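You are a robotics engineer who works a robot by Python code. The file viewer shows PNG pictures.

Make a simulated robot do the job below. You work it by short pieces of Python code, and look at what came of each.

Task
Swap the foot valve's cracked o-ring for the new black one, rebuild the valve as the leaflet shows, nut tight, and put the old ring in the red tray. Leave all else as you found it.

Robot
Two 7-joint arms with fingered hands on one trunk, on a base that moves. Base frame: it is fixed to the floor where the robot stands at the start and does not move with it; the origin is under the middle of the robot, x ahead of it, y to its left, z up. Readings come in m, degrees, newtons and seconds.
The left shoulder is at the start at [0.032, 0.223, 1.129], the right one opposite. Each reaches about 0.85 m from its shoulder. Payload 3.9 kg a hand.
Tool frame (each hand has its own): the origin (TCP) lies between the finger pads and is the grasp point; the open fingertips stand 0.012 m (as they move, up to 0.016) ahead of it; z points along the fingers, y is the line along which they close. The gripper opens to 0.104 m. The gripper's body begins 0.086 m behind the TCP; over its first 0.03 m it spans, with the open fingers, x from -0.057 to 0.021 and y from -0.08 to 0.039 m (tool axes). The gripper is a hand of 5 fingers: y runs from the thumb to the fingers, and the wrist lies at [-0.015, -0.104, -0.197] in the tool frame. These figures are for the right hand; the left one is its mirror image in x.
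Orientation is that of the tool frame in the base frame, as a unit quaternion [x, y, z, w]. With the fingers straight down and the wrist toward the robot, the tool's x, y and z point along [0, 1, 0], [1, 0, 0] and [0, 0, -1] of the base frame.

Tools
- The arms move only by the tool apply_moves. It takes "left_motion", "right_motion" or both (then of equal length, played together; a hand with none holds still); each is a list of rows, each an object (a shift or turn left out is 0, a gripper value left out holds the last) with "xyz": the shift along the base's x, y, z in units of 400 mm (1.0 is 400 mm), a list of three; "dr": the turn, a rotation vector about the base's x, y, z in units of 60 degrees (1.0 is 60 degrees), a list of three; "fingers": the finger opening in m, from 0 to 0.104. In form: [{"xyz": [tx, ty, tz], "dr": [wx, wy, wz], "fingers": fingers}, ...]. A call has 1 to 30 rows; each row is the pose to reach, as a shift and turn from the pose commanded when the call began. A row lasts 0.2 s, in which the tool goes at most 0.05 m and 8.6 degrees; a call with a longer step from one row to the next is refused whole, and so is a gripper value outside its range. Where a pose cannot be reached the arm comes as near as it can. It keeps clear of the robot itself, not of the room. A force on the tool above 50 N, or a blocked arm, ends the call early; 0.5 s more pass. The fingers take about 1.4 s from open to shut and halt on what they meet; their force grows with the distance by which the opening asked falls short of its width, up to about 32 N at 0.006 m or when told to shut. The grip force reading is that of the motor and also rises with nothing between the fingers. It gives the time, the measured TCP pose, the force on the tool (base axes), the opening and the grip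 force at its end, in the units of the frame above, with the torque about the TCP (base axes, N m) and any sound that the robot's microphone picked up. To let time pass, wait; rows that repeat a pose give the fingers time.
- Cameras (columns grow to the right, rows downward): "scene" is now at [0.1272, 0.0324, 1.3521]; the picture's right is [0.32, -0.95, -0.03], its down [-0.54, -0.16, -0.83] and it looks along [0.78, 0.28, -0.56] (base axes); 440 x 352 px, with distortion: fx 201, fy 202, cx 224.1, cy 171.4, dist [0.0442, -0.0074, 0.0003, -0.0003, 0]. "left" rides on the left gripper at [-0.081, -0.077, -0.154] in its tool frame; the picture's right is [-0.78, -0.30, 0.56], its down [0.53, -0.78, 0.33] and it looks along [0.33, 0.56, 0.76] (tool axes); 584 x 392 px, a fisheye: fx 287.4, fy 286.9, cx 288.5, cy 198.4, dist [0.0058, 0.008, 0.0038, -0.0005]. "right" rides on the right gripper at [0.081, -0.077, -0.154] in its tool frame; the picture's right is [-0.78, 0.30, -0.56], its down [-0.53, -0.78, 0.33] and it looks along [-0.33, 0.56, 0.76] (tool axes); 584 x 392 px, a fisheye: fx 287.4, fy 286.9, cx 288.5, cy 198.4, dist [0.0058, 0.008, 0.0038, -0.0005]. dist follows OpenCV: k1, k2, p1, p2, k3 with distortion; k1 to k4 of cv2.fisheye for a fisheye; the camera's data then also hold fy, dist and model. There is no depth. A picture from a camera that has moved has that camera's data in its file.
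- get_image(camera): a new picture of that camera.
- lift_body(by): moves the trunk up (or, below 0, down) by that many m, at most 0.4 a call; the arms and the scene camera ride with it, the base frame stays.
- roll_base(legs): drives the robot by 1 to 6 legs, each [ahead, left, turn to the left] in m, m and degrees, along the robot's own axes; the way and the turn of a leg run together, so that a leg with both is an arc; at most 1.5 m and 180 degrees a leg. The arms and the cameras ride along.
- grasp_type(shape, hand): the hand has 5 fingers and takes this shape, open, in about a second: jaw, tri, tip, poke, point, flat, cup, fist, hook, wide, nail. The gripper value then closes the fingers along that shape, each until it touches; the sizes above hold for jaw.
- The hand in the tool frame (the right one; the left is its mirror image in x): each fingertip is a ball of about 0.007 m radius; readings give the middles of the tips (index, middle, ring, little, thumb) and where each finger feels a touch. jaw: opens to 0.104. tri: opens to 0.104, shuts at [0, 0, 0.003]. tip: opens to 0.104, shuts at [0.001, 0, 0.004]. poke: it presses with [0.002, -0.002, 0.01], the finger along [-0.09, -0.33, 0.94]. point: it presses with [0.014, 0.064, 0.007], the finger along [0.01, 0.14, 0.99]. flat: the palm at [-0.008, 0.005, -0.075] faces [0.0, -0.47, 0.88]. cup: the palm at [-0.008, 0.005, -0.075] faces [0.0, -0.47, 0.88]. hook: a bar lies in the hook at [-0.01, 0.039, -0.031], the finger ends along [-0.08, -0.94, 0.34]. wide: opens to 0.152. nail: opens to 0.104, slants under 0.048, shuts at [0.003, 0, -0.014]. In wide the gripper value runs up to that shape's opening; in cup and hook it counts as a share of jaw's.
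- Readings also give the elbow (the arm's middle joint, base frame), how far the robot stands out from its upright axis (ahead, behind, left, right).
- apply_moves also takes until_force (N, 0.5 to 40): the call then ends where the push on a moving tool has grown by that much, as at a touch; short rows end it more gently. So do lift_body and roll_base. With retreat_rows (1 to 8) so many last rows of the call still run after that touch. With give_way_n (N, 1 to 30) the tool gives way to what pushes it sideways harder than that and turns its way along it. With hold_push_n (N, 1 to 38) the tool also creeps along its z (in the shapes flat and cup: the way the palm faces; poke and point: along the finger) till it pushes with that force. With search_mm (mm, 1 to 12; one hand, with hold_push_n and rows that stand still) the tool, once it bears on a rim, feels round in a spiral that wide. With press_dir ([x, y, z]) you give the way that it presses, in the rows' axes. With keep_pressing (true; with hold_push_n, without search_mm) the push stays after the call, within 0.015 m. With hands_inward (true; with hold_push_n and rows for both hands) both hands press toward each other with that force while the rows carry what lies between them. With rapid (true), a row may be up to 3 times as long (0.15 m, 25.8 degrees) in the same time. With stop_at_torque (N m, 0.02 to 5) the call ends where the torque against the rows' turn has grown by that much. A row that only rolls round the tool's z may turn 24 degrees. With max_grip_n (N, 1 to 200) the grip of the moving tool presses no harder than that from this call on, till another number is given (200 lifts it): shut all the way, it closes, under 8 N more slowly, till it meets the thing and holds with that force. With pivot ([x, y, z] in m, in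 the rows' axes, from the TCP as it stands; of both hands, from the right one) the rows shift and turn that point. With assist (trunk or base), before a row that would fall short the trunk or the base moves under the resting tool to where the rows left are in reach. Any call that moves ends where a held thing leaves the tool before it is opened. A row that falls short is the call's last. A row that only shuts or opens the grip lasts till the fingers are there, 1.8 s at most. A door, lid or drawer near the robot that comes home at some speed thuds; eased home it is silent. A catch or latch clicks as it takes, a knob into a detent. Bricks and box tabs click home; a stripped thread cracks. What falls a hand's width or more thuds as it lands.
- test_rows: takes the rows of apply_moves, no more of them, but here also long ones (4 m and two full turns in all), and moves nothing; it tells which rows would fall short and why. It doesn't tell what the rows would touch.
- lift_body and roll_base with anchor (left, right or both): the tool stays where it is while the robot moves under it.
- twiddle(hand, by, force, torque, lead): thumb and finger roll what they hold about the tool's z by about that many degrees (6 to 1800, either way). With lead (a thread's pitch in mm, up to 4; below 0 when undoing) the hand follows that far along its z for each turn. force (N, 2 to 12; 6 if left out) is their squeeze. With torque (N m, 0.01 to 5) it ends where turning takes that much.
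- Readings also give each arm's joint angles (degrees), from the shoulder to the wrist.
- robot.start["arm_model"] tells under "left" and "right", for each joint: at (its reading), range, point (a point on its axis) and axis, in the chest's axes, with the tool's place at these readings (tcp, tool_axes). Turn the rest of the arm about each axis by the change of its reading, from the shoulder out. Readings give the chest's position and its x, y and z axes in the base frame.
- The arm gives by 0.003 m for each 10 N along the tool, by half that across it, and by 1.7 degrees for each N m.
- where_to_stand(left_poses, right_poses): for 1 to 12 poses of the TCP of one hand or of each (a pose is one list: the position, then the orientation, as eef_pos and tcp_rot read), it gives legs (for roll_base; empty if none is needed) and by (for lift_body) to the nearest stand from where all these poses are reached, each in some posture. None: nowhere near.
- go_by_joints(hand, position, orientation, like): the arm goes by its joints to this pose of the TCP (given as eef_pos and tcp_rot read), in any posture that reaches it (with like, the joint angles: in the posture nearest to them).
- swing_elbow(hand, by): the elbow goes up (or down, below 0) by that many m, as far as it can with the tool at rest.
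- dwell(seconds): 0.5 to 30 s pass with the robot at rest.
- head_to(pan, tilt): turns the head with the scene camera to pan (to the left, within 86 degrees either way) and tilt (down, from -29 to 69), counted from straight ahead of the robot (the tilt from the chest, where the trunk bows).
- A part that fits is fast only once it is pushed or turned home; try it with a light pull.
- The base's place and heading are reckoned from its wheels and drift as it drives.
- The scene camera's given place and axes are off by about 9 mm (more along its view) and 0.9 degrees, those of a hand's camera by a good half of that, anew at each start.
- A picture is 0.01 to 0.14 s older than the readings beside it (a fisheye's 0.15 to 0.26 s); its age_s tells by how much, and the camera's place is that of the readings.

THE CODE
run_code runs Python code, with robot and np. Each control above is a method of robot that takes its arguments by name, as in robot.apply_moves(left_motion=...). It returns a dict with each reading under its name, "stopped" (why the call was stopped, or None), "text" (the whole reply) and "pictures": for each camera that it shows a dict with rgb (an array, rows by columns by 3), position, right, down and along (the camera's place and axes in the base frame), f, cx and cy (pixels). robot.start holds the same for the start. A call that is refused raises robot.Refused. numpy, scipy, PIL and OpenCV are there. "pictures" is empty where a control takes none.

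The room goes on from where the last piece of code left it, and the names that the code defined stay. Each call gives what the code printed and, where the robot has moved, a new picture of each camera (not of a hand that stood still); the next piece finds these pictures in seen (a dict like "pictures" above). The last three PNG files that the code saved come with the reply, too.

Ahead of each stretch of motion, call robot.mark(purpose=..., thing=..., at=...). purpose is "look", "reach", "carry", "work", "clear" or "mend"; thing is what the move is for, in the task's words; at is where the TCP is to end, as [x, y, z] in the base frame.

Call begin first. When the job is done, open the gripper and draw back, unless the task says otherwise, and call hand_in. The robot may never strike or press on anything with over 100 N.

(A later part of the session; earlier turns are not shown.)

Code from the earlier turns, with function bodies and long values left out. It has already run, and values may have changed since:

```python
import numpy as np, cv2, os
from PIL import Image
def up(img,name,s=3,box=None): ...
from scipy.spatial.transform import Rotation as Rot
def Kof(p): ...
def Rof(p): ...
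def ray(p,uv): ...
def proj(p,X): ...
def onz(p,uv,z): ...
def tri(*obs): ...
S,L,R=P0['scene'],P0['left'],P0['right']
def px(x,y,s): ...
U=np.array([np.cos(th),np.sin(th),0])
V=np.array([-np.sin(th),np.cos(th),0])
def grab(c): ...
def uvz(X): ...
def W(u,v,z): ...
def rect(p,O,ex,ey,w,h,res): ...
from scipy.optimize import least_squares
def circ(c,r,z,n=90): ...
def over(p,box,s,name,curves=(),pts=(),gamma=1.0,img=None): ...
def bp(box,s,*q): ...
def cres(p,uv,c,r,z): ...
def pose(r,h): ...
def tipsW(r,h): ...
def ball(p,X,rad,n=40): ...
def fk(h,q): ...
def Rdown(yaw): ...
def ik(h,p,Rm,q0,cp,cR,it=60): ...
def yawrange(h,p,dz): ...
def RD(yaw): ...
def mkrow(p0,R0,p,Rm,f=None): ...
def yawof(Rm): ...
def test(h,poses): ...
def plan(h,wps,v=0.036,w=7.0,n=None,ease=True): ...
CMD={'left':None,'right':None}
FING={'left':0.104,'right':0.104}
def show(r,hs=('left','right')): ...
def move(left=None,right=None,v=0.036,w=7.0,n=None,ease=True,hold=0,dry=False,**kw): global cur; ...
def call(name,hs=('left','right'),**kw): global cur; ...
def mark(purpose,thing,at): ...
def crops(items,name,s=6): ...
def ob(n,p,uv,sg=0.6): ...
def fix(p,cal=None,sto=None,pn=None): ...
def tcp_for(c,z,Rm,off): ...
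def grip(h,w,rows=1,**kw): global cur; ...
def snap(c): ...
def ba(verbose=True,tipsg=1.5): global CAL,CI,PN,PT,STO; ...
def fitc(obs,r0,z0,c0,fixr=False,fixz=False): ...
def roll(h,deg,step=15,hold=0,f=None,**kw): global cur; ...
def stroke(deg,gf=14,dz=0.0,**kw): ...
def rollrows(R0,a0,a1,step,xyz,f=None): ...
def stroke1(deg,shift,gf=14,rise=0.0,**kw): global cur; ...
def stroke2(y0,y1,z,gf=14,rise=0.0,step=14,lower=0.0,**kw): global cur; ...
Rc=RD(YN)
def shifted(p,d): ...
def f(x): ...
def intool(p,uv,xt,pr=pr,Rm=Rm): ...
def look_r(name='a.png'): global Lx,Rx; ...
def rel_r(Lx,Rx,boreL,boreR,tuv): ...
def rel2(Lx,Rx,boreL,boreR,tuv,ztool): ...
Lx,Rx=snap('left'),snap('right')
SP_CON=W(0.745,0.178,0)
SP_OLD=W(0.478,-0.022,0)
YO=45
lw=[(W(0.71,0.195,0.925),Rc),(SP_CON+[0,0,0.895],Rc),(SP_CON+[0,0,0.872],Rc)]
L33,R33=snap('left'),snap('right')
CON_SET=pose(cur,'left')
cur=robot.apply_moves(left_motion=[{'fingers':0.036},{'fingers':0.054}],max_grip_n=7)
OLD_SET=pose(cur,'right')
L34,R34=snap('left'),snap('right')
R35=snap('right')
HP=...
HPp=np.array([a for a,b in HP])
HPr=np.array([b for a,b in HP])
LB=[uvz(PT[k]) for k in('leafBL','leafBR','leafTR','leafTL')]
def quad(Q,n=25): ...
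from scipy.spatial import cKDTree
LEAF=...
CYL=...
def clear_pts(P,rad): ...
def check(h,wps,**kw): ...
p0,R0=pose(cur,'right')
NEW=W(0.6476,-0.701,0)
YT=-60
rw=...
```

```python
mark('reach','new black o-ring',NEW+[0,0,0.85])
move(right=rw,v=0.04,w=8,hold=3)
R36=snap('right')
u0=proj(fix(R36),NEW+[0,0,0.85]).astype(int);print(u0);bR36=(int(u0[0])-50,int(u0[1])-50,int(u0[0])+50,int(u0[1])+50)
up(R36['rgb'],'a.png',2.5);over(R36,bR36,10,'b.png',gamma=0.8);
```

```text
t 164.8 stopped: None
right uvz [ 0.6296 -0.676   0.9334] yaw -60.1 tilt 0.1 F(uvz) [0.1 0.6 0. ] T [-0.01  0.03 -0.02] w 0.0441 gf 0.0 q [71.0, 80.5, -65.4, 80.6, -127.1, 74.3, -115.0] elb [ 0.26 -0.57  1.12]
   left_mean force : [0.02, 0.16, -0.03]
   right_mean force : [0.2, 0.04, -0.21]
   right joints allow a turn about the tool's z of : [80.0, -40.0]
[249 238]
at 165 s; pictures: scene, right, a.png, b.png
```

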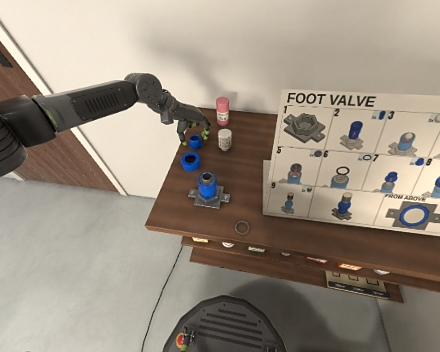

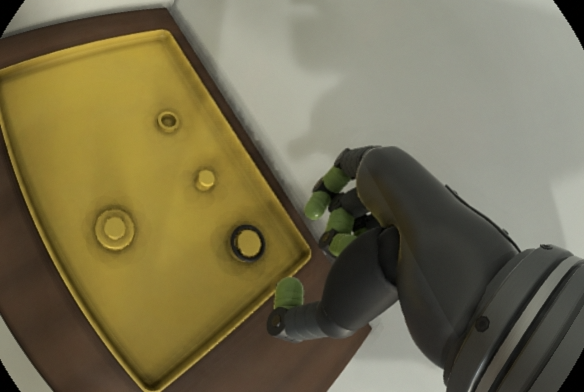

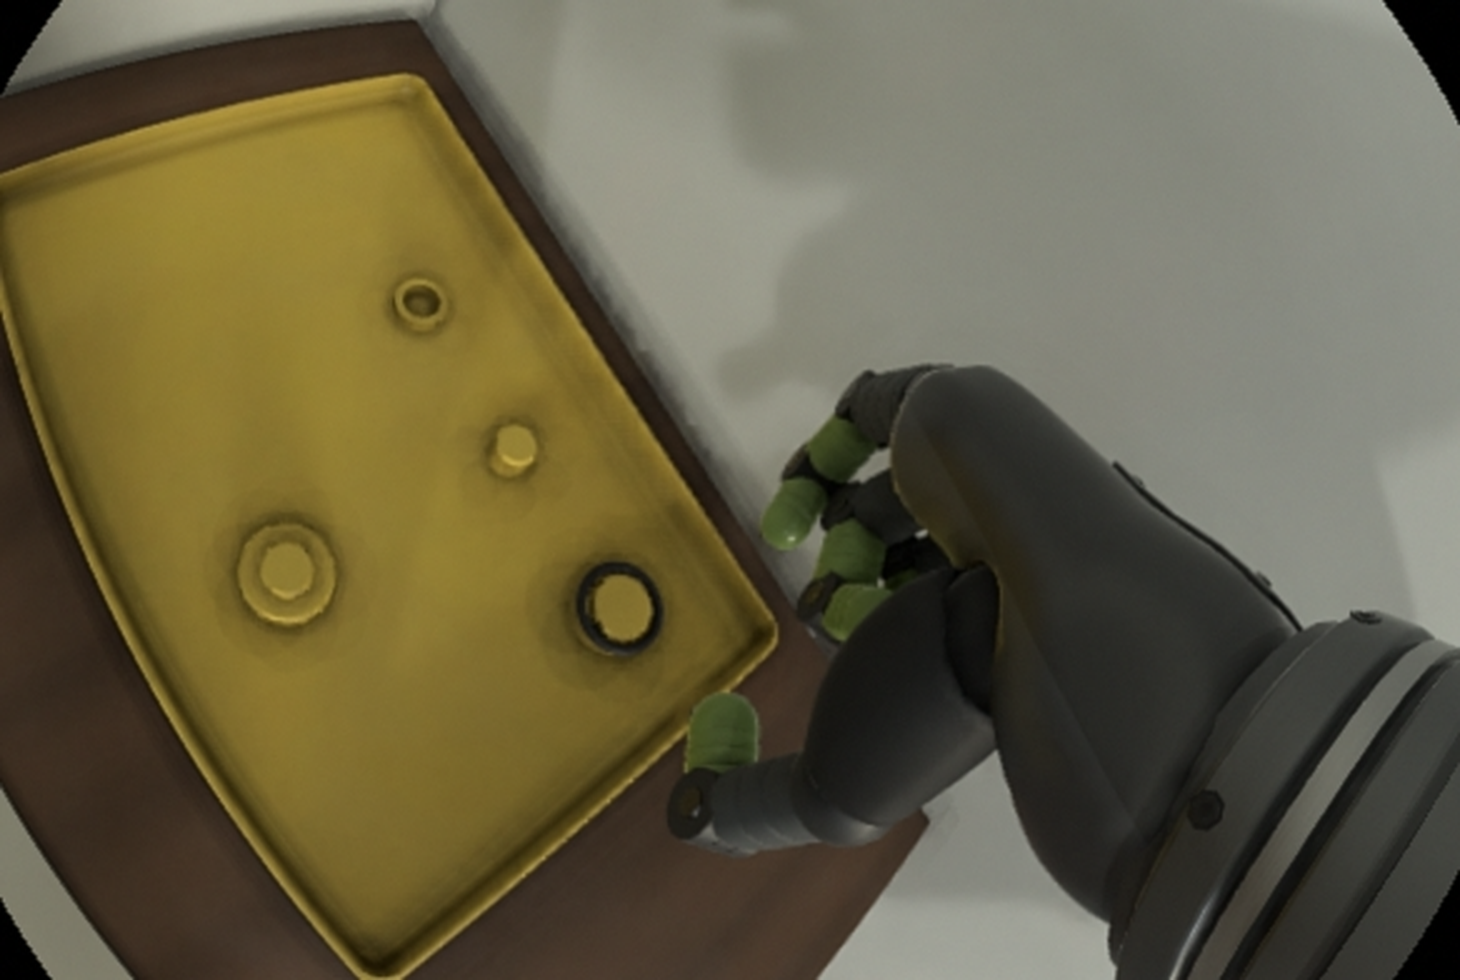

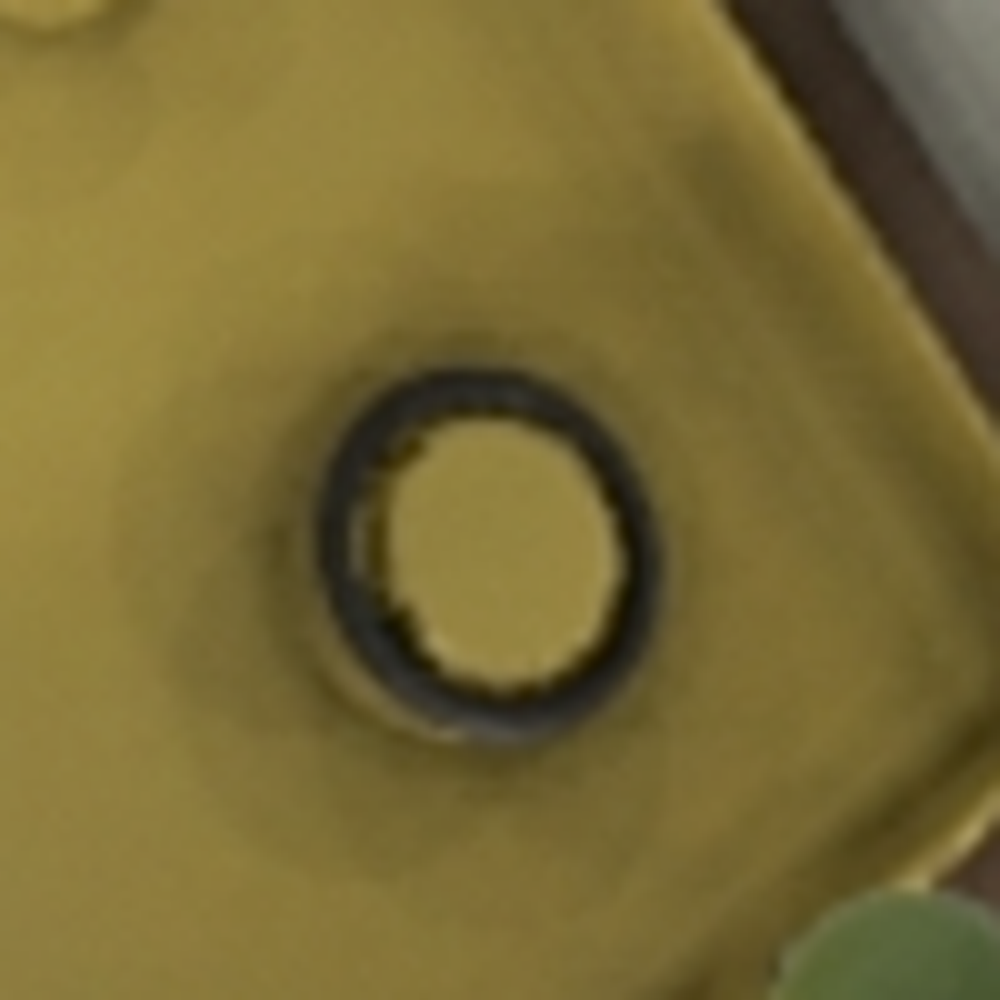

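```python
from scipy.ndimage import map_coordinates
def ringpts(F,c,z,r0,score,span=0.0045,angs=None):
    """centre line points of a ring band; score(rgb) is high on the ring"""
    sc=score(F['rgb'].astype(float));out=[];wd=[]
    rs=np.linspace(r0-span,r0+span,61)
    for a in (np.radians(np.arange(0,360,10)) if angs is None else angs):
        X=np.c_[c[0]+rs*np.cos(a),c[1]+rs*np.sin(a),np.full(61,z)];uv=proj(F,X)
        v=map_coordinates(sc,[uv[:,1],uv[:,0]],order=3);k=v.argmax()
        lo=(v[k]+v[:k+1].min())/2;hi=(v[k]+v[k:].min())/2
        i=k
        while i>0 and v[i]>lo:i-=1
        j=k
        while j<60 and v[j]>hi:j+=1
        if i==0 or j==60:continue
        out.append((uv[i]+uv[j])/2);wd.append(rs[j]-rs[i])
    return np.array(out),np.array(wd)
def robustc(F,uv,r0,z0,c0,fixr,fixz):
    s=least_squares(lambda x:np.r_[cres(F,uv,x[:2],r0 if fixr else x[2],z0 if fixz else x[3]),1e-4*(x[2:]-[r0,z0])],[c0[0],c0[1],r0,z0],x_scale=1e-3,loss='cauchy',f_scale=0.0002);x=s.x
    print('n',len(uv),'uv',uvz([x[0],x[1],0])[:2],'r %.5f z %.4f med %.5f'%(x[2],x[3],np.median(np.abs(s.fun))));return x
F=fix(R35);p,Rm=pose(R35['rd'],'right');zo=p[2]+0.0083
grey=lambda im:im[...,2]-0.55*im[...,0]
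uv,wd=ringpts(F,p,zo,0.016,grey);xo=robustc(F,uv,0.016,zo,p,False,True);print(np.median(wd),'old ring in tool',Rm.T@(np.r_[xo[:2],zo]-p))
uv,wd=ringpts(F,xo,zo,0.016,grey);xo=robustc(F,uv,0.016,zo,p,False,True);OLD=np.r_[xo[:2],zo];RM=xo[2]
F=fix(R36);c0=onz(F,bp(bR36,10,(490,555))[0],0.85)
dark=lambda im:-(im[...,0]+im[...,1])
uv,wd=ringpts(F,c0,0.85,0.016,dark);xn=robustc(F,uv,RM,0.85,c0,True,False);print(np.median(wd))
# outer edge only
outer=bp(bR36,10,(316,540),(340,440),(400,382),(480,366),(570,395),(640,480),(663,580),(640,670),(580,728),(500,742),(410,715),(345,640))
fitc([(F,outer)],RM+0.0017,0.85,c0,True,False)
print(tri((F,bp(bR36,10,(490,555))[0]),(fix(L),px(833,84,2.5)),(fix(R),px(578,22,2.5))),tri((F,bp(bR36,10,(490,555))[0]),(fix(L),px(833,84,2.5)),(fix(R),px(578,22,2.5)))[0]@np.c_[U,V])
print('wall',uvz(onz(F,px(928,818,2.5),0.839)),uvz(onz(F,px(418,20,2.5),0.839)),'tray corner',uvz(onz(F,px(777,633,2.5),0.853)),uvz(onz(F,px(385,978,2.5),0.853)))
over(R,(215,0,250,25),25,'a.png',gamma=0.8);over(L,(315,18,350,50),25,'b.png',gamma=0.8);
```

```text
n 36 uv [ 0.4779 -0.0209] r 0.01584 z 0.8425 med 0.00011
0.0038250000000000003 old ring in tool [ 0.0008 -0.0002 -0.0083]
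n 36 uv [ 0.4779 -0.0209] r 0.01584 z 0.8425 med 0.00009
n 36 uv [ 0.6454 -0.7007] r 0.01584 z 0.8440 med 0.00014
0.004875000000000002
circle uv [ 0.6462 -0.6921] r 0.0175 z 0.8594 rms 0.0001
(array([0.95  , 0.0176, 0.8524]), [0.0021, 0.0015, 0.0013]) [ 0.6451 -0.6976]
wall [ 0.4665 -0.7814  0.839 ] [ 0.9775 -0.772   0.839 ] tray corner [ 0.5994 -0.7518  0.853 ] [ 0.5912 -0.5506  0.853 ]
at 165 s; pictures: a.png, b.png
```

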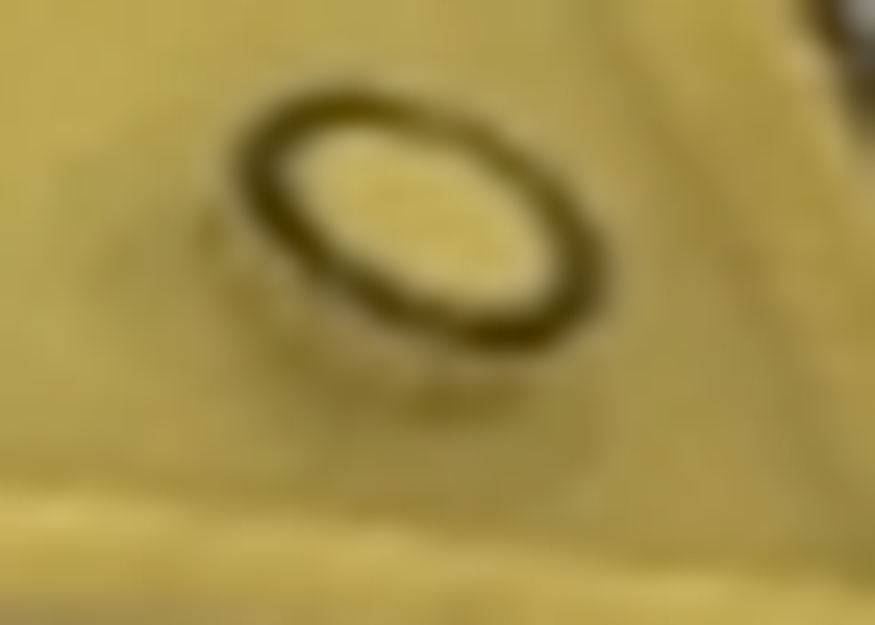

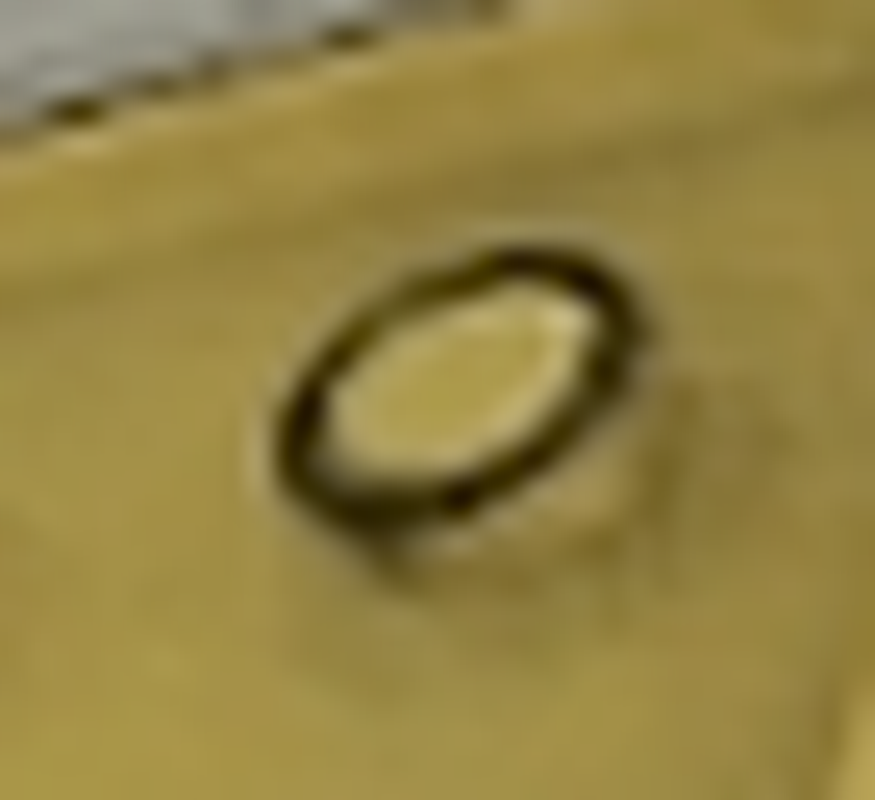

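```python
NEW=W(0.6455,-0.6965,0);Rt=RD(YT);CMD['right']=None
pt=tcp_for(NEW,0.865,Rt,(0.0012,-0.0004))
rw=[(pt+[0,0,0.025],Rt,0.03),(pt,Rt,0.0245)]
check('right',rw,v=0.02)
move(right=rw,v=0.02,hold=3);print(cur['right_fingertips'])
R37=snap('right');bR37=(235,190,345,315)
over(R37,bR37,9,'a.png',gamma=0.8);up(R37['rgb'],'b.png',2)
```

```text
{'rwall': (0.025, 3)} elbow end [ 0.28 -0.57  1.1 ]
t 166.8 stopped: None
right uvz [ 0.6436 -0.6961  0.8674] yaw -60.1 tilt 0.1 F(uvz) [-0.3 -1.   0.1] T [-0.   -0.01  0.02] w 0.0245 gf 0.1 q [66.5, 75.6, -69.7, 70.3, -127.8, 63.4, -114.4] elb [ 0.28 -0.57  1.11]
   left_mean force : [-0.04, -0.06, -0.25]
   right_mean force : [-0.03, 0.1, -0.17]
   right joints allow a turn about the tool's z of : [70.0, -40.0]
[[0.0028, 0.0197, -0.0134], [-0.009, -0.0038, -0.0471], [-0.0247, -0.0074, -0.055], [-0.0366, -0.0082, -0.0625], [0.0026, -0.0195, -0.0155]]
at 167 s; pictures: scene, right, a.png, b.png
```

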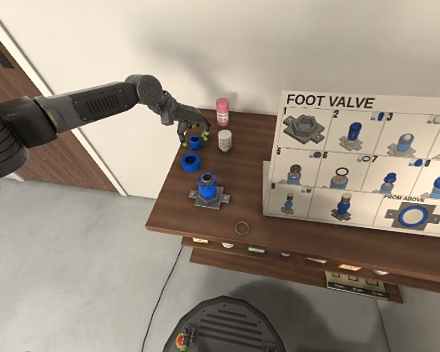

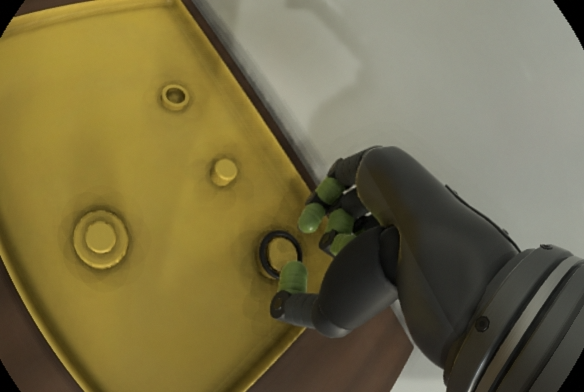

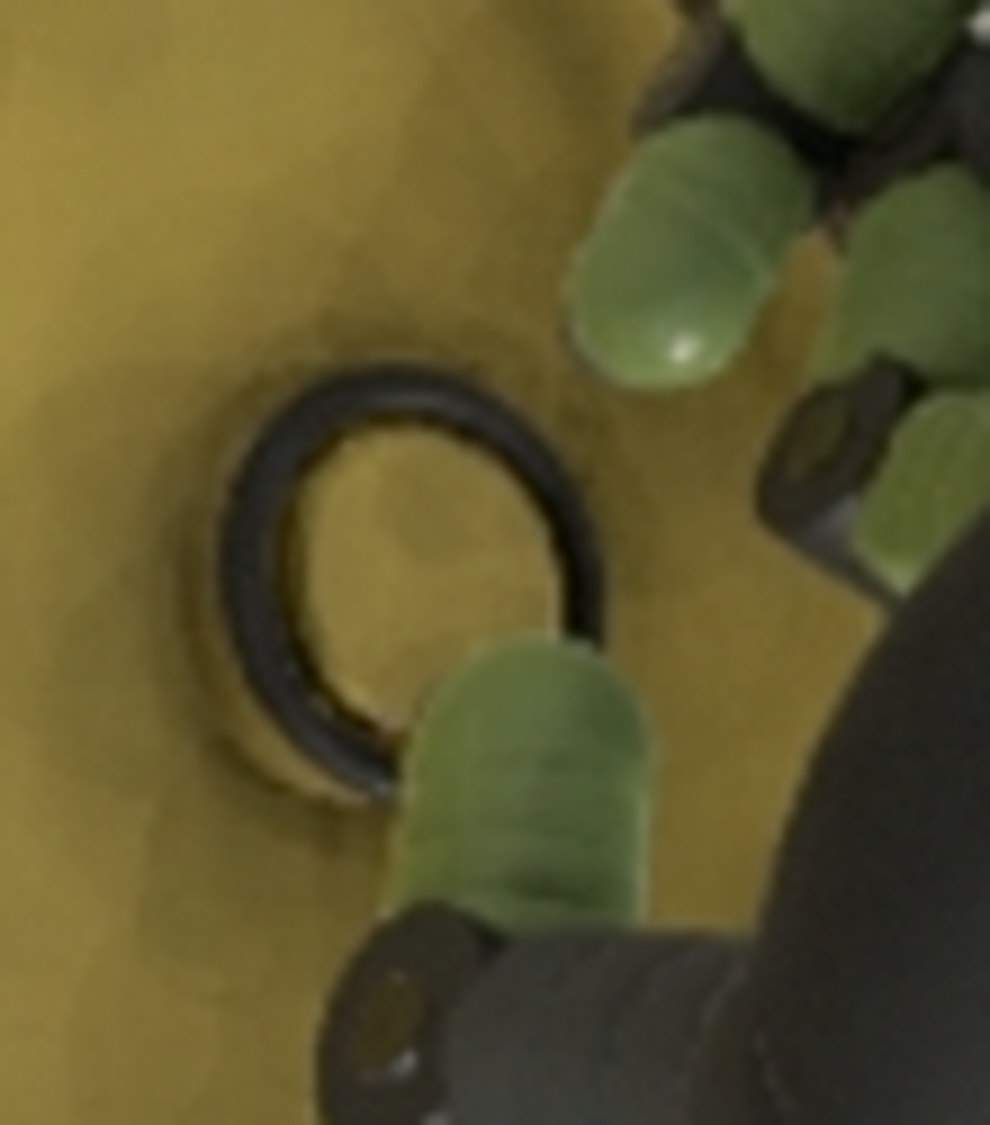

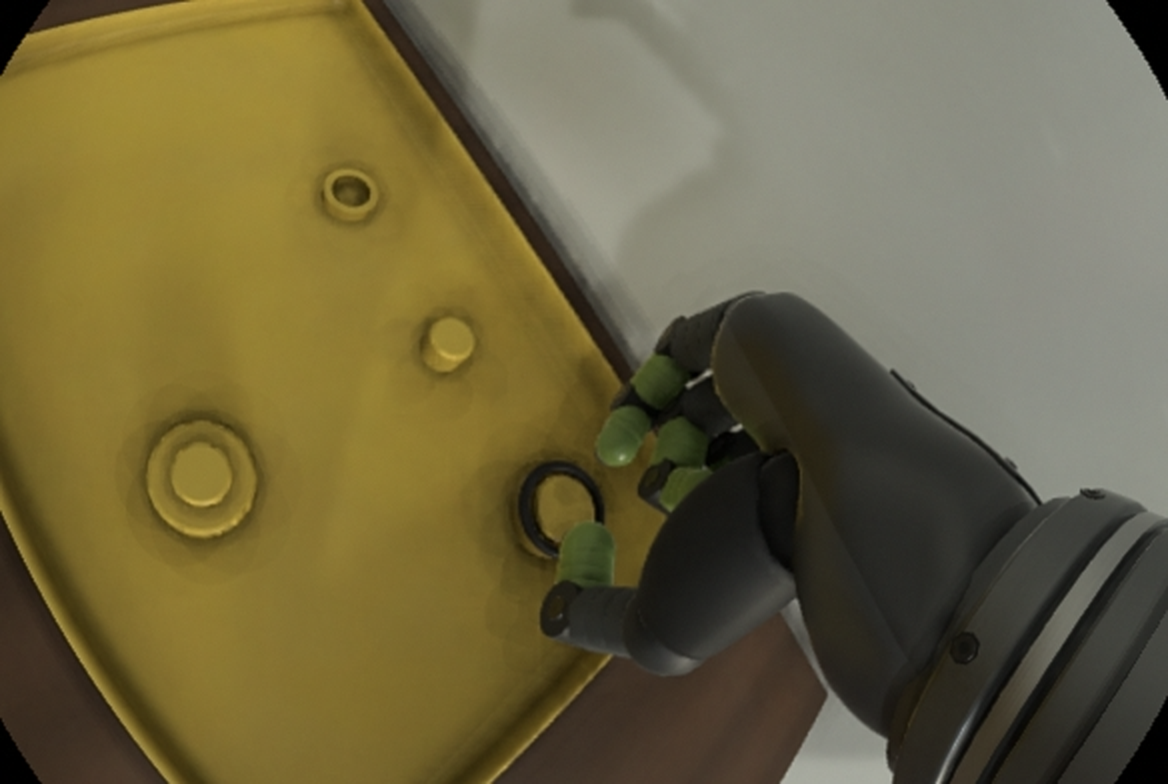

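```python
def edgepts(F,c,z,r0,score,angs,span=0.003):
    sc=score(F['rgb'].astype(float));out=[];rs=np.linspace(r0-span,r0+span,61)
    for a in angs:
        X=np.c_[c[0]+rs*np.cos(a),c[1]+rs*np.sin(a),np.full(61,z)];uv=proj(F,X)
        v=map_coordinates(sc,[uv[:,1],uv[:,0]],order=3);g=np.diff(v);k=g[5:-5].argmin()+5
        out.append((uv[k]+uv[k+1])/2)
    return np.array(out)
F6,F7=fix(R36),fix(R37)
o7=bp(bR37,9,(220,560),(250,450),(320,380),(400,364),(490,395),(570,490),(602,600),(370,792),(290,740),(238,650))
x7=fitc([(F7,o7)],0.0177,0.852,NEW,False,True);x6=fitc([(F6,outer)],0.0177,0.852,NEW,False,True)
A=np.radians(np.arange(0,360,8))
e6=edgepts(F6,x6,0.852,0.018,dark,A);e7=edgepts(F7,x7,0.852,0.018,dark,A)
e7=e7[~((e7[:,0]>277)&(e7[:,1]>258))]
def f(x):return np.r_[cres(F6,e6,x[:2],x[2],x[3]),cres(F7,e7,x[:2],x[2],x[3])]
s=least_squares(f,[x7[0],x7[1],0.018,0.852],x_scale=1e-3,loss='cauchy',f_scale=0.0002);print(uvz([s.x[0],s.x[1],s.x[3]]),s.x[2],np.median(np.abs(s.fun)))
eo=edgepts(fix(R35),OLD,OLD[2],0.0177,grey,A);robustc(fix(R35),eo,0.0177,OLD[2],OLD,False,True)
for zz in(0.848,0.852,0.856):
    x=robustc(F7,e7,0.0177,zz,NEW,False,True);p,Rm=pose(cur,'right');print('  in tool',Rm.T@(np.r_[x[:2],zz]-p))
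over(F7,bR37,9,'a.png',[circ(x7,0.017,0.850),circ(x7,0.017,0.842),circ(x7,0.0125,0.856)],gamma=0.8);
```

```text
circle uv [ 0.6442 -0.6972] r 0.0178 z 0.8520 rms 0.0001
circle uv [ 0.6457 -0.6961] r 0.0181 z 0.8520 rms 0.0001
[ 0.6468 -0.6888  0.8651] 0.016825873052187395 0.00018290147092924272
n 45 uv [ 0.4779 -0.0212] r 0.01779 z 0.8425 med 0.00014
n 33 uv [ 0.6433 -0.6999] r 0.01856 z 0.8480 med 0.00012
  in tool [-0.0022  0.0031  0.0194]
n 33 uv [ 0.6441 -0.6973] r 0.01814 z 0.8520 med 0.00012
  in tool [-0.0002  0.0012  0.0154]
n 33 uv [ 0.6449 -0.6947] r 0.01771 z 0.8560 med 0.00012
  in tool [ 0.0018 -0.0006  0.0114]
at 167 s; pictures: a.png
```

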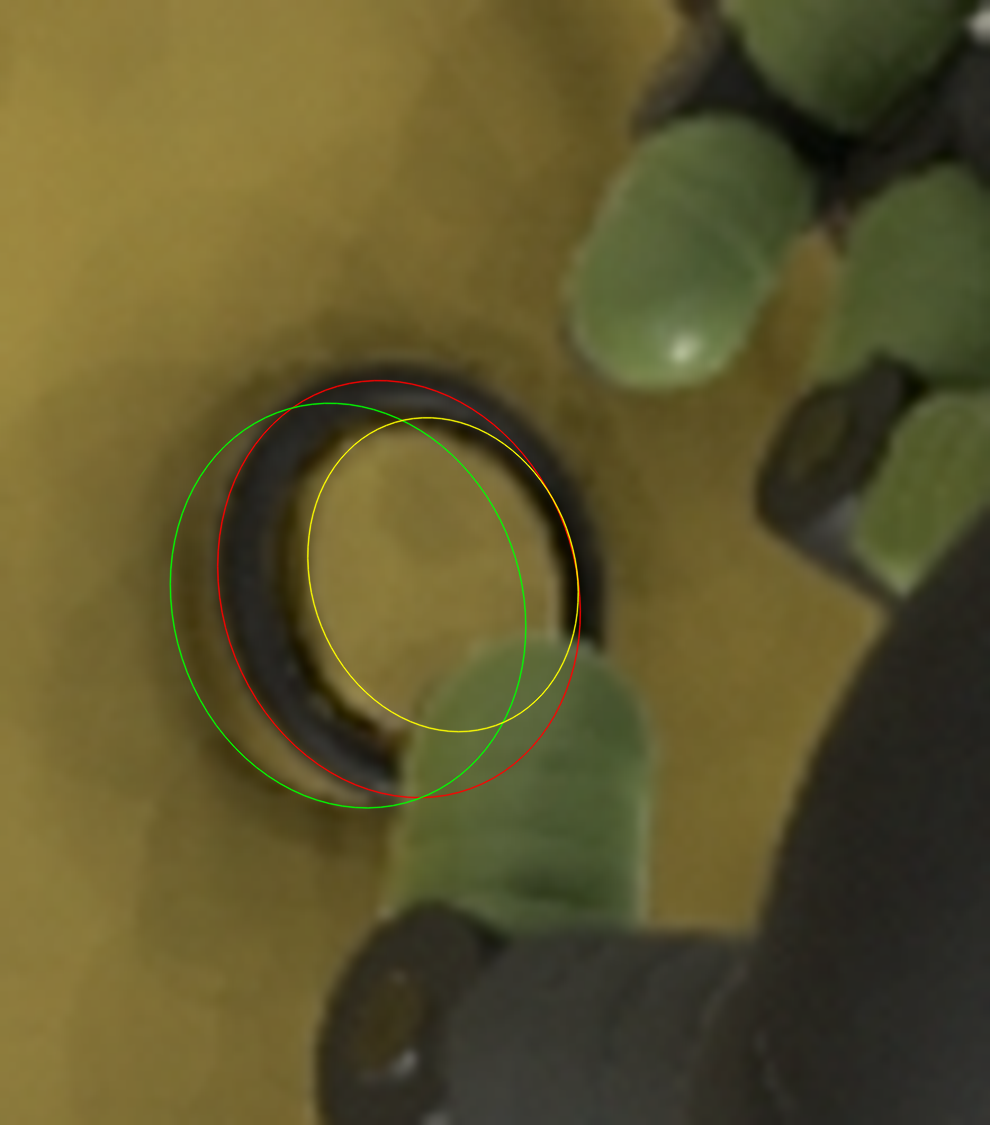

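```python
p0,R0=CMD['right'];p1=p0+R0@np.array([-0.0008,0.0005,0])
zs=np.r_[0.004,0.008,0.011,np.arange(0.013,0.0275,0.0012)]
cur=robot.apply_moves(right_motion=[mkrow(p0,R0,p1-[0,0,z],R0) for z in zs],until_force=1.8)
CMD['right']=None if cur['stopped'] else (p1-[0,0,zs[-1]],R0)
show(cur,('right',));print(cur['right_fingertips'])
R38=snap('right');F8=fix(R38);p,Rm=pose(cur,'right')
over(F8,bR37,9,'a.png',[circ(p+Rm@np.array([0.0008,-0.0002,0]),0.0178,p[2]+0.005)],gamma=0.8);
```

```text
t 169.3 stopped: stopped in row 10 (right hand): the force on the tool changed by as much as was asked; the commanded pose now lies on the row's line, as far along as the tool got
right uvz [ 0.6443 -0.6975  0.8487] yaw -60.1 tilt 0.1 F(uvz) [0.6 0.5 1.3] T [ 0.   -0.05  0.02] w 0.0252 gf 0.1 q [64.6, 74.9, -70.4, 69.1, -128.1, 61.0, -113.2] elb [ 0.28 -0.57  1.11]
   right_touch : [[0.0053, 0.0145, -0.008], None, None, None, None]
   right joints allow a turn about the tool's z of : [60.0, -30.0]
   stopped in row 10 (right hand) : the force on the tool changed by as much as was asked; the commanded pose now lies on the row's line, as far along as the tool got
[[0.0025, 0.0192, -0.0144], [-0.009, -0.0038, -0.0471], [-0.025, -0.0082, -0.0558], [-0.0366, -0.0082, -0.0625], [0.0021, -0.0212, -0.0147]]
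at 169 s; pictures: scene, right, a.png
```

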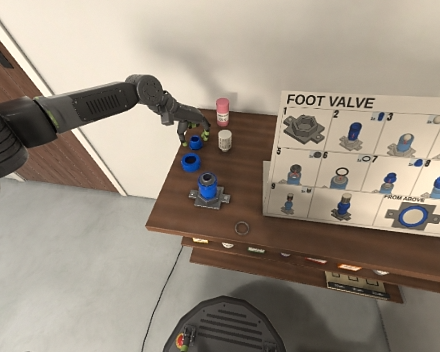

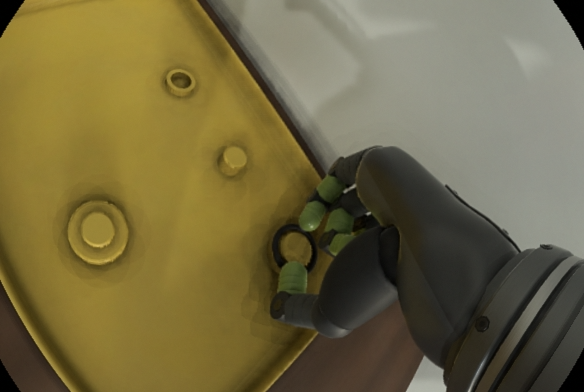

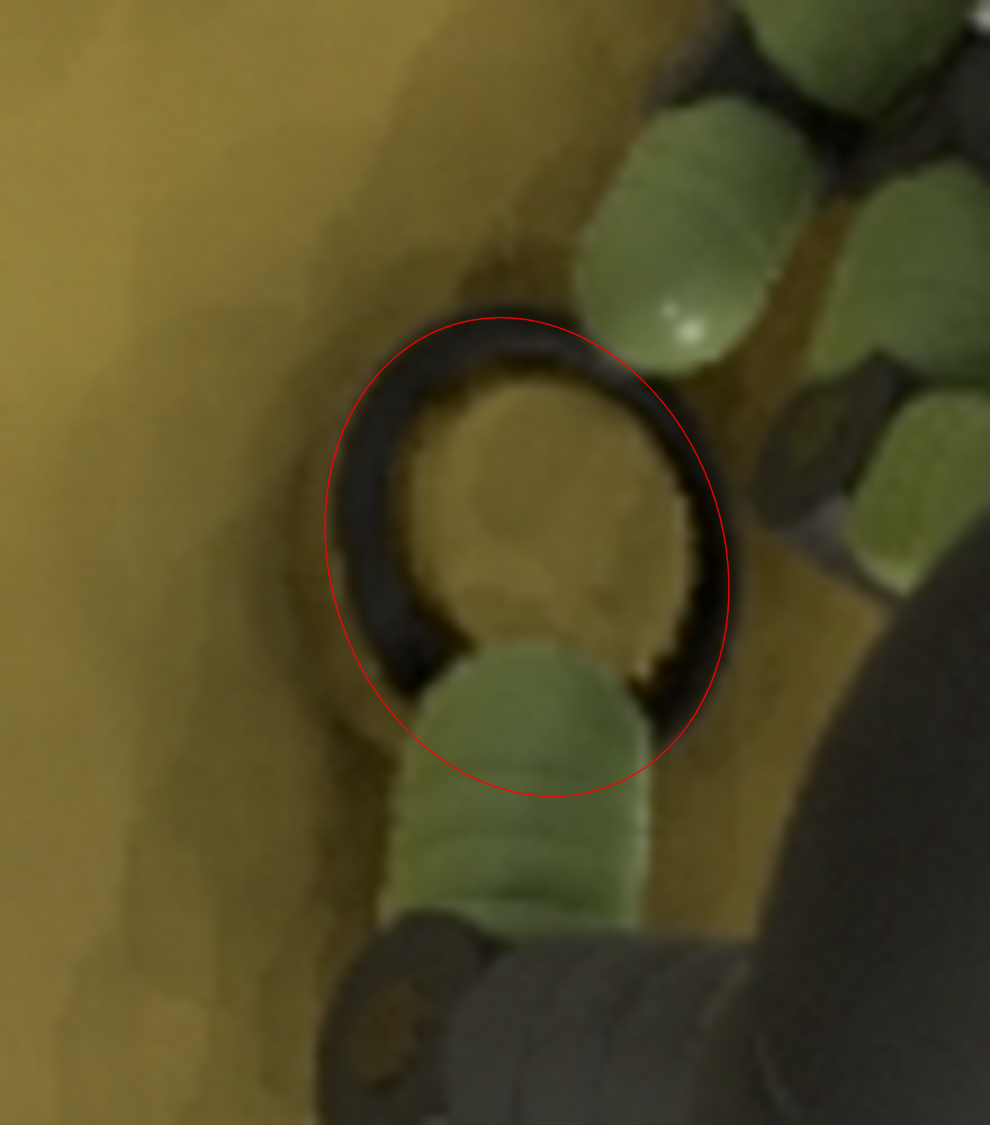

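```python
def ring_tool(P_,zt,score=dark,r0=0.0178,mask=None):
    F=fix(P_);p,Rm=pose(P_['rd'],'right');z=p[2]-zt;c=p+Rm@np.array([0.0008,0,0])
    for _ in range(2):
        e=edgepts(F,c,z,r0,score,A);g=P_['rgb'].astype(float)
        k=~((e[:,0]>277)&(e[:,0]<308)&(e[:,1]>259))&~((e[:,0]>297)&(e[:,1]<234))
        s=least_squares(lambda x:cres(F,e[k],x[:2],x[2],z),[c[0],c[1],r0],x_scale=1e-3,loss='cauchy',f_scale=0.0002);c=np.r_[s.x[:2],z]
    t=Rm.T@(c-p);print('ring in tool',t,'r %.5f med %.5f'%(s.x[2],np.median(np.abs(s.fun))));return t
ring_tool(R34,-0.0085,grey);t=ring_tool(R38,-0.006)
p0,R0=pose(cur,'right');p1=p0+R0@np.array([t[0]-0.001,t[1]+0.0002,0.0022])
rows=[dict(fingers=0.036)]+[mkrow(p0,R0,p1,R0)]*3
cur=robot.apply_moves(right_motion=rows);FING['right']=0.036;CMD['right']=(p1,R0);show(cur,('right',))
R39=snap('right');ring_tool(R39,-0.0083);p,Rm=pose(cur,'right')
over(fix(R39),bR37,9,'a.png',[circ(p+Rm@np.array([0.0008,-0.0002,0]),0.0178,p[2]+0.0083)],gamma=0.8);
```

```text
ring in tool [ 0.0005 -0.     -0.0085] r 0.01798 med 0.00017
ring in tool [ 0.0008  0.0006 -0.006 ] r 0.01787 med 0.00012
t 170.6 stopped: None
right uvz [ 0.6432 -0.6979  0.8467] yaw -60.1 tilt 0.1 F(uvz) [-0.2  0.6  0.5] T [-0.01  0.   -0.01] w 0.0362 gf 0.1 q [64.4, 74.8, -70.4, 68.9, -128.2, 60.7, -113.1] elb [ 0.28 -0.57  1.1 ]
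   left_mean force : [-0.26, 0.12, 0.18]
   right_mean force : [-0.14, -0.23, -0.33]
   right joints allow a turn about the tool's z of : [60.0, -30.0]
ring in tool [ 0.0027  0.0018 -0.0083] r 0.01771 med 0.00021
at 171 s; pictures: scene, right, a.png
```

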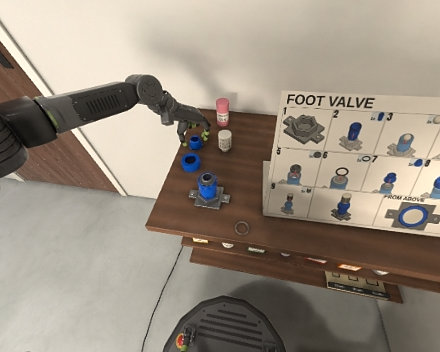

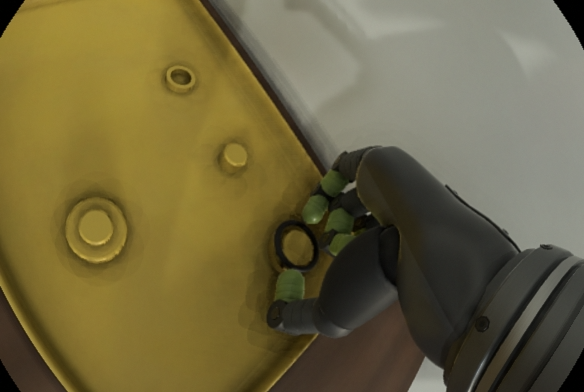

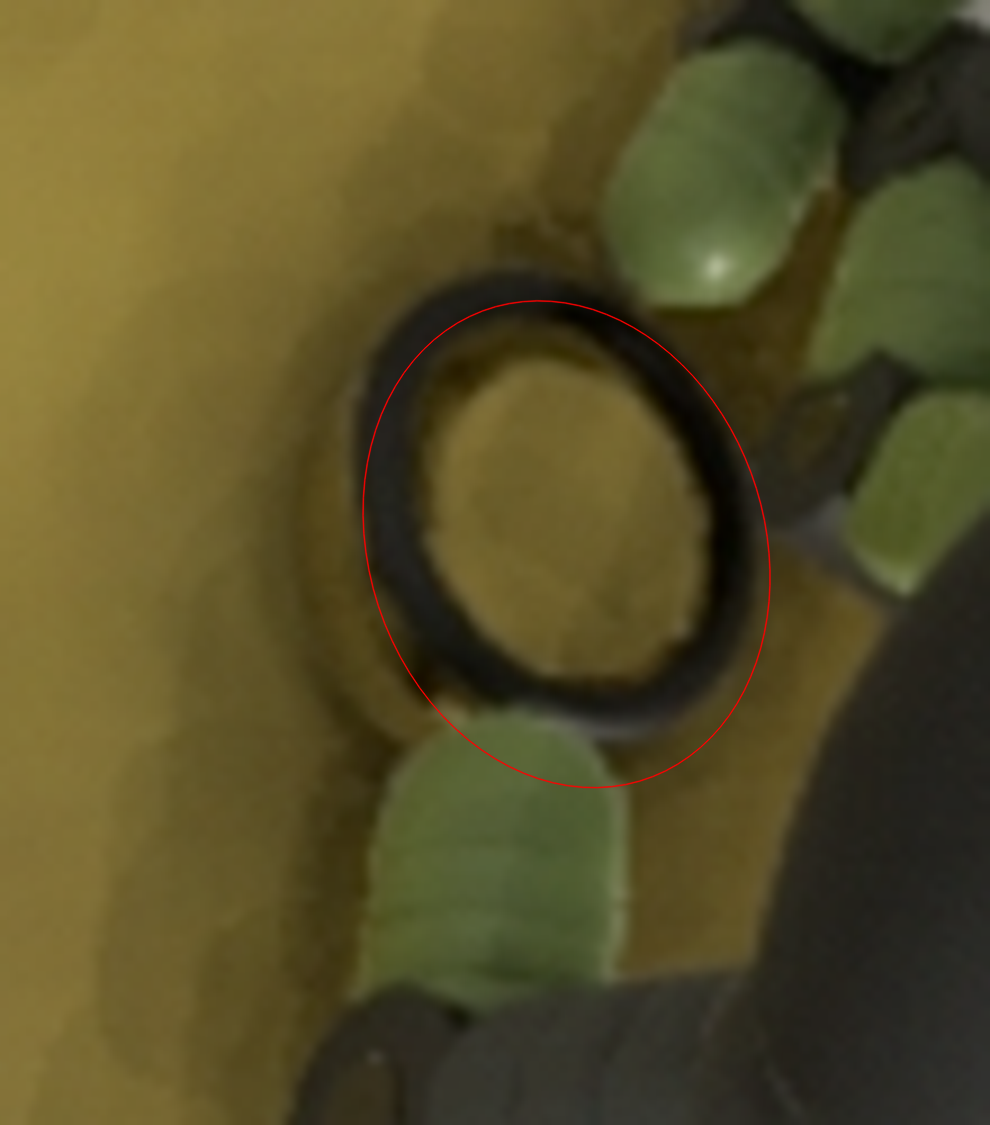

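```python
def ring3d(P_,pts,r0=0.0179,zprior=None,zsg=0.002):
    F=fix(P_);p,Rm=pose(P_['rd'],'right');o=Rm.T@(F['position']-p);D=ray(F,pts)@Rm
    def f(x):
        n=np.array([x[3],x[4],1.]);n/=np.linalg.norm(n);t=((x[:3]-o)@n)/(D@n);X=o+D*t[:,None]
        return np.r_[(np.linalg.norm(X-x[:3],axis=1)-r0)/0.00015,0 if zprior is None else (x[2]-zprior)/zsg]
    s=least_squares(f,[0.001,0,-0.008,0,0],x_scale=[1e-3]*3+[.05]*2,loss='soft_l1');print('centre',s.x[:3],'normal lean x,y deg',np.degrees(np.arctan(s.x[3:])),'rms',s.fun.std());return s.x
o9=bp(bR37,9,(355,440),(375,360),(440,292),(520,270),(600,288),(680,360),(735,450),(757,560),(742,650),(690,715),(620,738),(470,693),(400,612),(365,530))
ring3d(R39,o9,zprior=-0.0083)
ring3d(R38,bp(bR37,9,(340,500),(365,400),(430,330),(510,305),(580,328),(700,430),(740,560),(720,690),(675,748),(400,680),(358,600)),zprior=-0.006)
a=over(R38,(255,205,335,285),10,None,gamma=0.5);b=over(R39,(255,205,335,285),10,None,gamma=0.5);Image.fromarray(np.hstack([a,b])).save('a.png')
print(cur['text'])
```

```text
centre [ 0.0021  0.0025 -0.0074] normal lean x,y deg [-0.8331 -5.9627] rms 1.1566499602227207
centre [ 0.0001  0.0011 -0.0054] normal lean x,y deg [-0.565  -3.1521] rms 1.008686996885693
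time: 170.6
left_eef_pos: [0.3642, 0.6747, 0.8647]
left_tcp_rot: [0.718, 0.696, 0.002, -0.002]
left_ft_force: [-0.3, 0.8, -0.6]
left_mean force: [-0.26, 0.12, 0.18]
left_wrist_torque: [-0.04, -0.02, 0.0]
left_grip_width: 0.0536
left_grip_force: 0.0
left_shape: tri
left_fingertips: [[-0.0095, 0.0339, 0.003], [0.0082, 0.0341, 0.004], [0.025, -0.0067, -0.0562], [0.0359, -0.0083, -0.0613], [-0.0005, -0.0352, 0.0035]]
left_joint angles: [85.4, 41.8, -92.3, 72.7, 102.9, -46.7, -28.0]
left_elbow: [-0.0174, 0.578, 1.1091]
right_eef_pos: [0.949, 0.016, 0.8467]
right_tcp_rot: [0.776, 0.631, 0.0, 0.001]
right_ft_force: [-0.6, 0.3, 0.5]
right_mean force: [-0.14, -0.23, -0.33]
right_wrist_torque: [-0.01, -0.01, -0.01]
right_grip_width: 0.0362
right_grip_force: 0.1
right_shape: nail
right_fingertips: [[0.0022, 0.0254, -0.0142], [-0.009, -0.0038, -0.0471], [-0.025, -0.0082, -0.0558], [-0.0366, -0.0082, -0.0625], [0.0013, -0.0259, -0.0157]]
right_joint angles: [64.4, 74.8, -70.4, 68.9, -128.2, 60.7, -113.1]
right_elbow: [0.6103, -0.1646, 1.1034]
right joints allow a turn about the tool's z of: [60.0, -30.0]
trunk travel left (down, up): [-0.264, 0.127]
robot x, y, heading: [0.1247, 0.0855, 49.8]
stands out: [0.666, 0.386, 0.492, 0.735]
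chest position: [0.1186, 0.0783, 1.1502]
chest axes: [[0.6446, 0.7621, -0.0609], [-0.7635, 0.6458, 0.0013], [0.0403, 0.0457, 0.9981]]
head pan, tilt: [9.9, 48.0]
at 171 s; pictures: a.png
```

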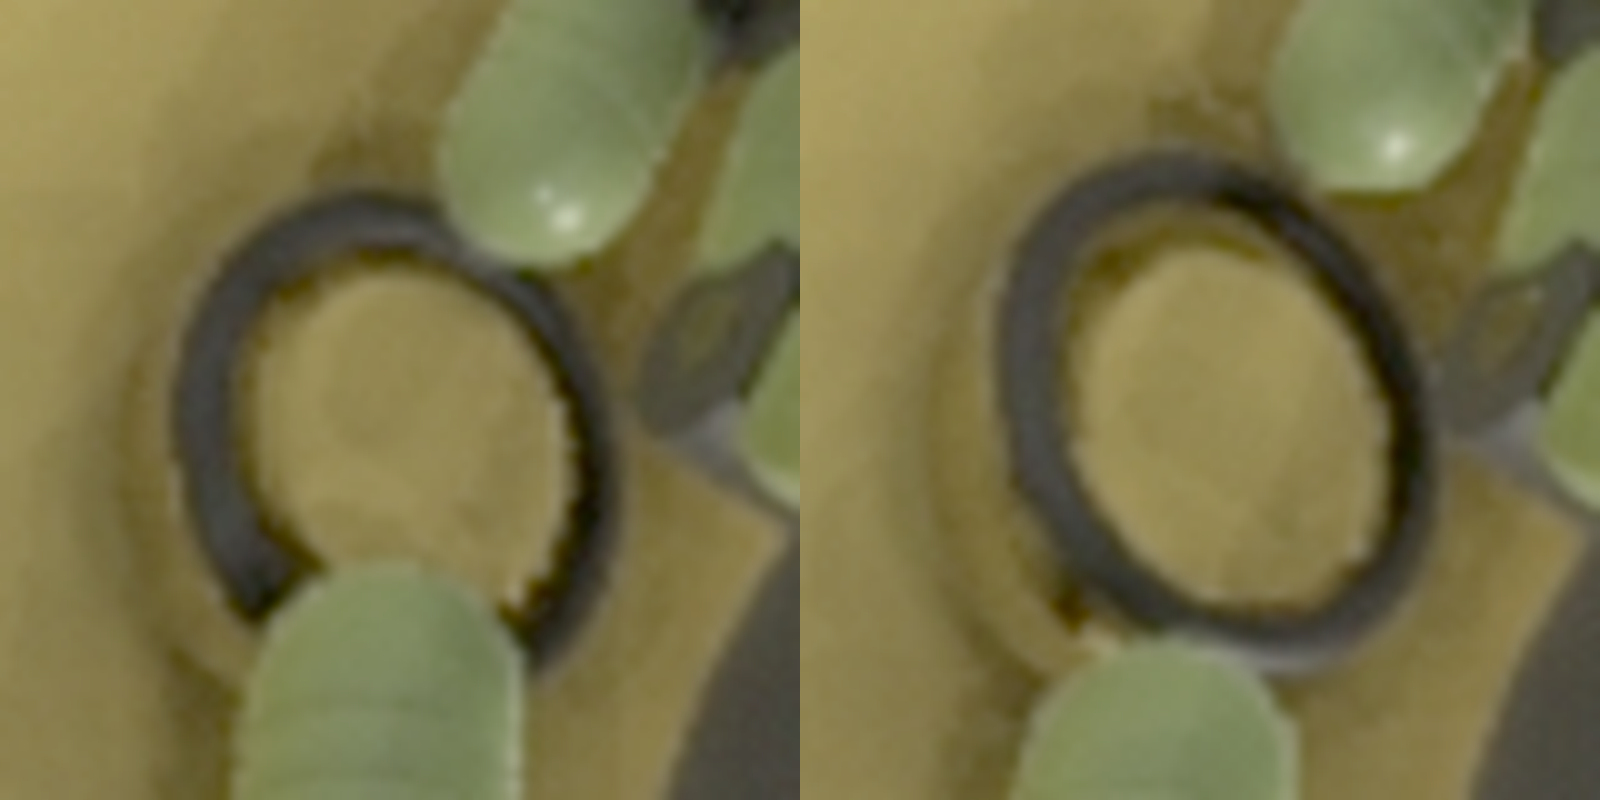

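```python
Rn=snap('right')
up(Rn['rgb'],'a.png',2)
up(Rn['rgb'],'b.png',7,(230,190,370,310))
print(cur['text'])
print(CMD,FING)
```

```text
time: 170.6
left_eef_pos: [0.3642, 0.6747, 0.8647]
left_tcp_rot: [0.718, 0.696, 0.002, -0.002]
left_ft_force: [-0.3, 0.8, -0.6]
left_mean force: [-0.26, 0.12, 0.18]
left_wrist_torque: [-0.04, -0.02, 0.0]
left_grip_width: 0.0536
left_grip_force: 0.0
left_shape: tri
left_fingertips: [[-0.0095, 0.0339, 0.003], [0.0082, 0.0341, 0.004], [0.025, -0.0067, -0.0562], [0.0359, -0.0083, -0.0613], [-0.0005, -0.0352, 0.0035]]
left_joint angles: [85.4, 41.8, -92.3, 72.7, 102.9, -46.7, -28.0]
left_elbow: [-0.0174, 0.578, 1.1091]
right_eef_pos: [0.949, 0.016, 0.8467]
right_tcp_rot: [0.776, 0.631, 0.0, 0.001]
right_ft_force: [-0.6, 0.3, 0.5]
right_mean force: [-0.14, -0.23, -0.33]
right_wrist_torque: [-0.01, -0.01, -0.01]
right_grip_width: 0.0362
right_grip_force: 0.1
right_shape: nail
right_fingertips: [[0.0022, 0.0254, -0.0142], [-0.009, -0.0038, -0.0471], [-0.025, -0.0082, -0.0558], [-0.0366, -0.0082, -0.0625], [0.0013, -0.0259, -0.0157]]
right_joint angles: [64.4, 74.8, -70.4, 68.9, -128.2, 60.7, -113.1]
right_elbow: [0.6103, -0.1646, 1.1034]
right joints allow a turn about the tool's z of: [60.0, -30.0]
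trunk travel left (down, up): [-0.264, 0.127]
robot x, y, heading: [0.1247, 0.0855, 49.8]
stands out: [0.666, 0.386, 0.492, 0.735]
chest position: [0.1186, 0.0783, 1.1502]
chest axes: [[0.6446, 0.7621, -0.0609], [-0.7635, 0.6458, 0.0013], [0.0403, 0.0457, 0.9981]]
head pan, tilt: [9.9, 48.0]
{'left': None, 'right': (array([0.9501, 0.0168, 0.8465]), array([[ 0.2039,  0.979 ,  0.0013],
       [ 0.979 , -0.2039, -0.0016],
       [-0.0013,  0.0016, -1.    ]]))} {'left': 0.054, 'right': 0.036}
at 171 s; pictures: a.png, b.png
```

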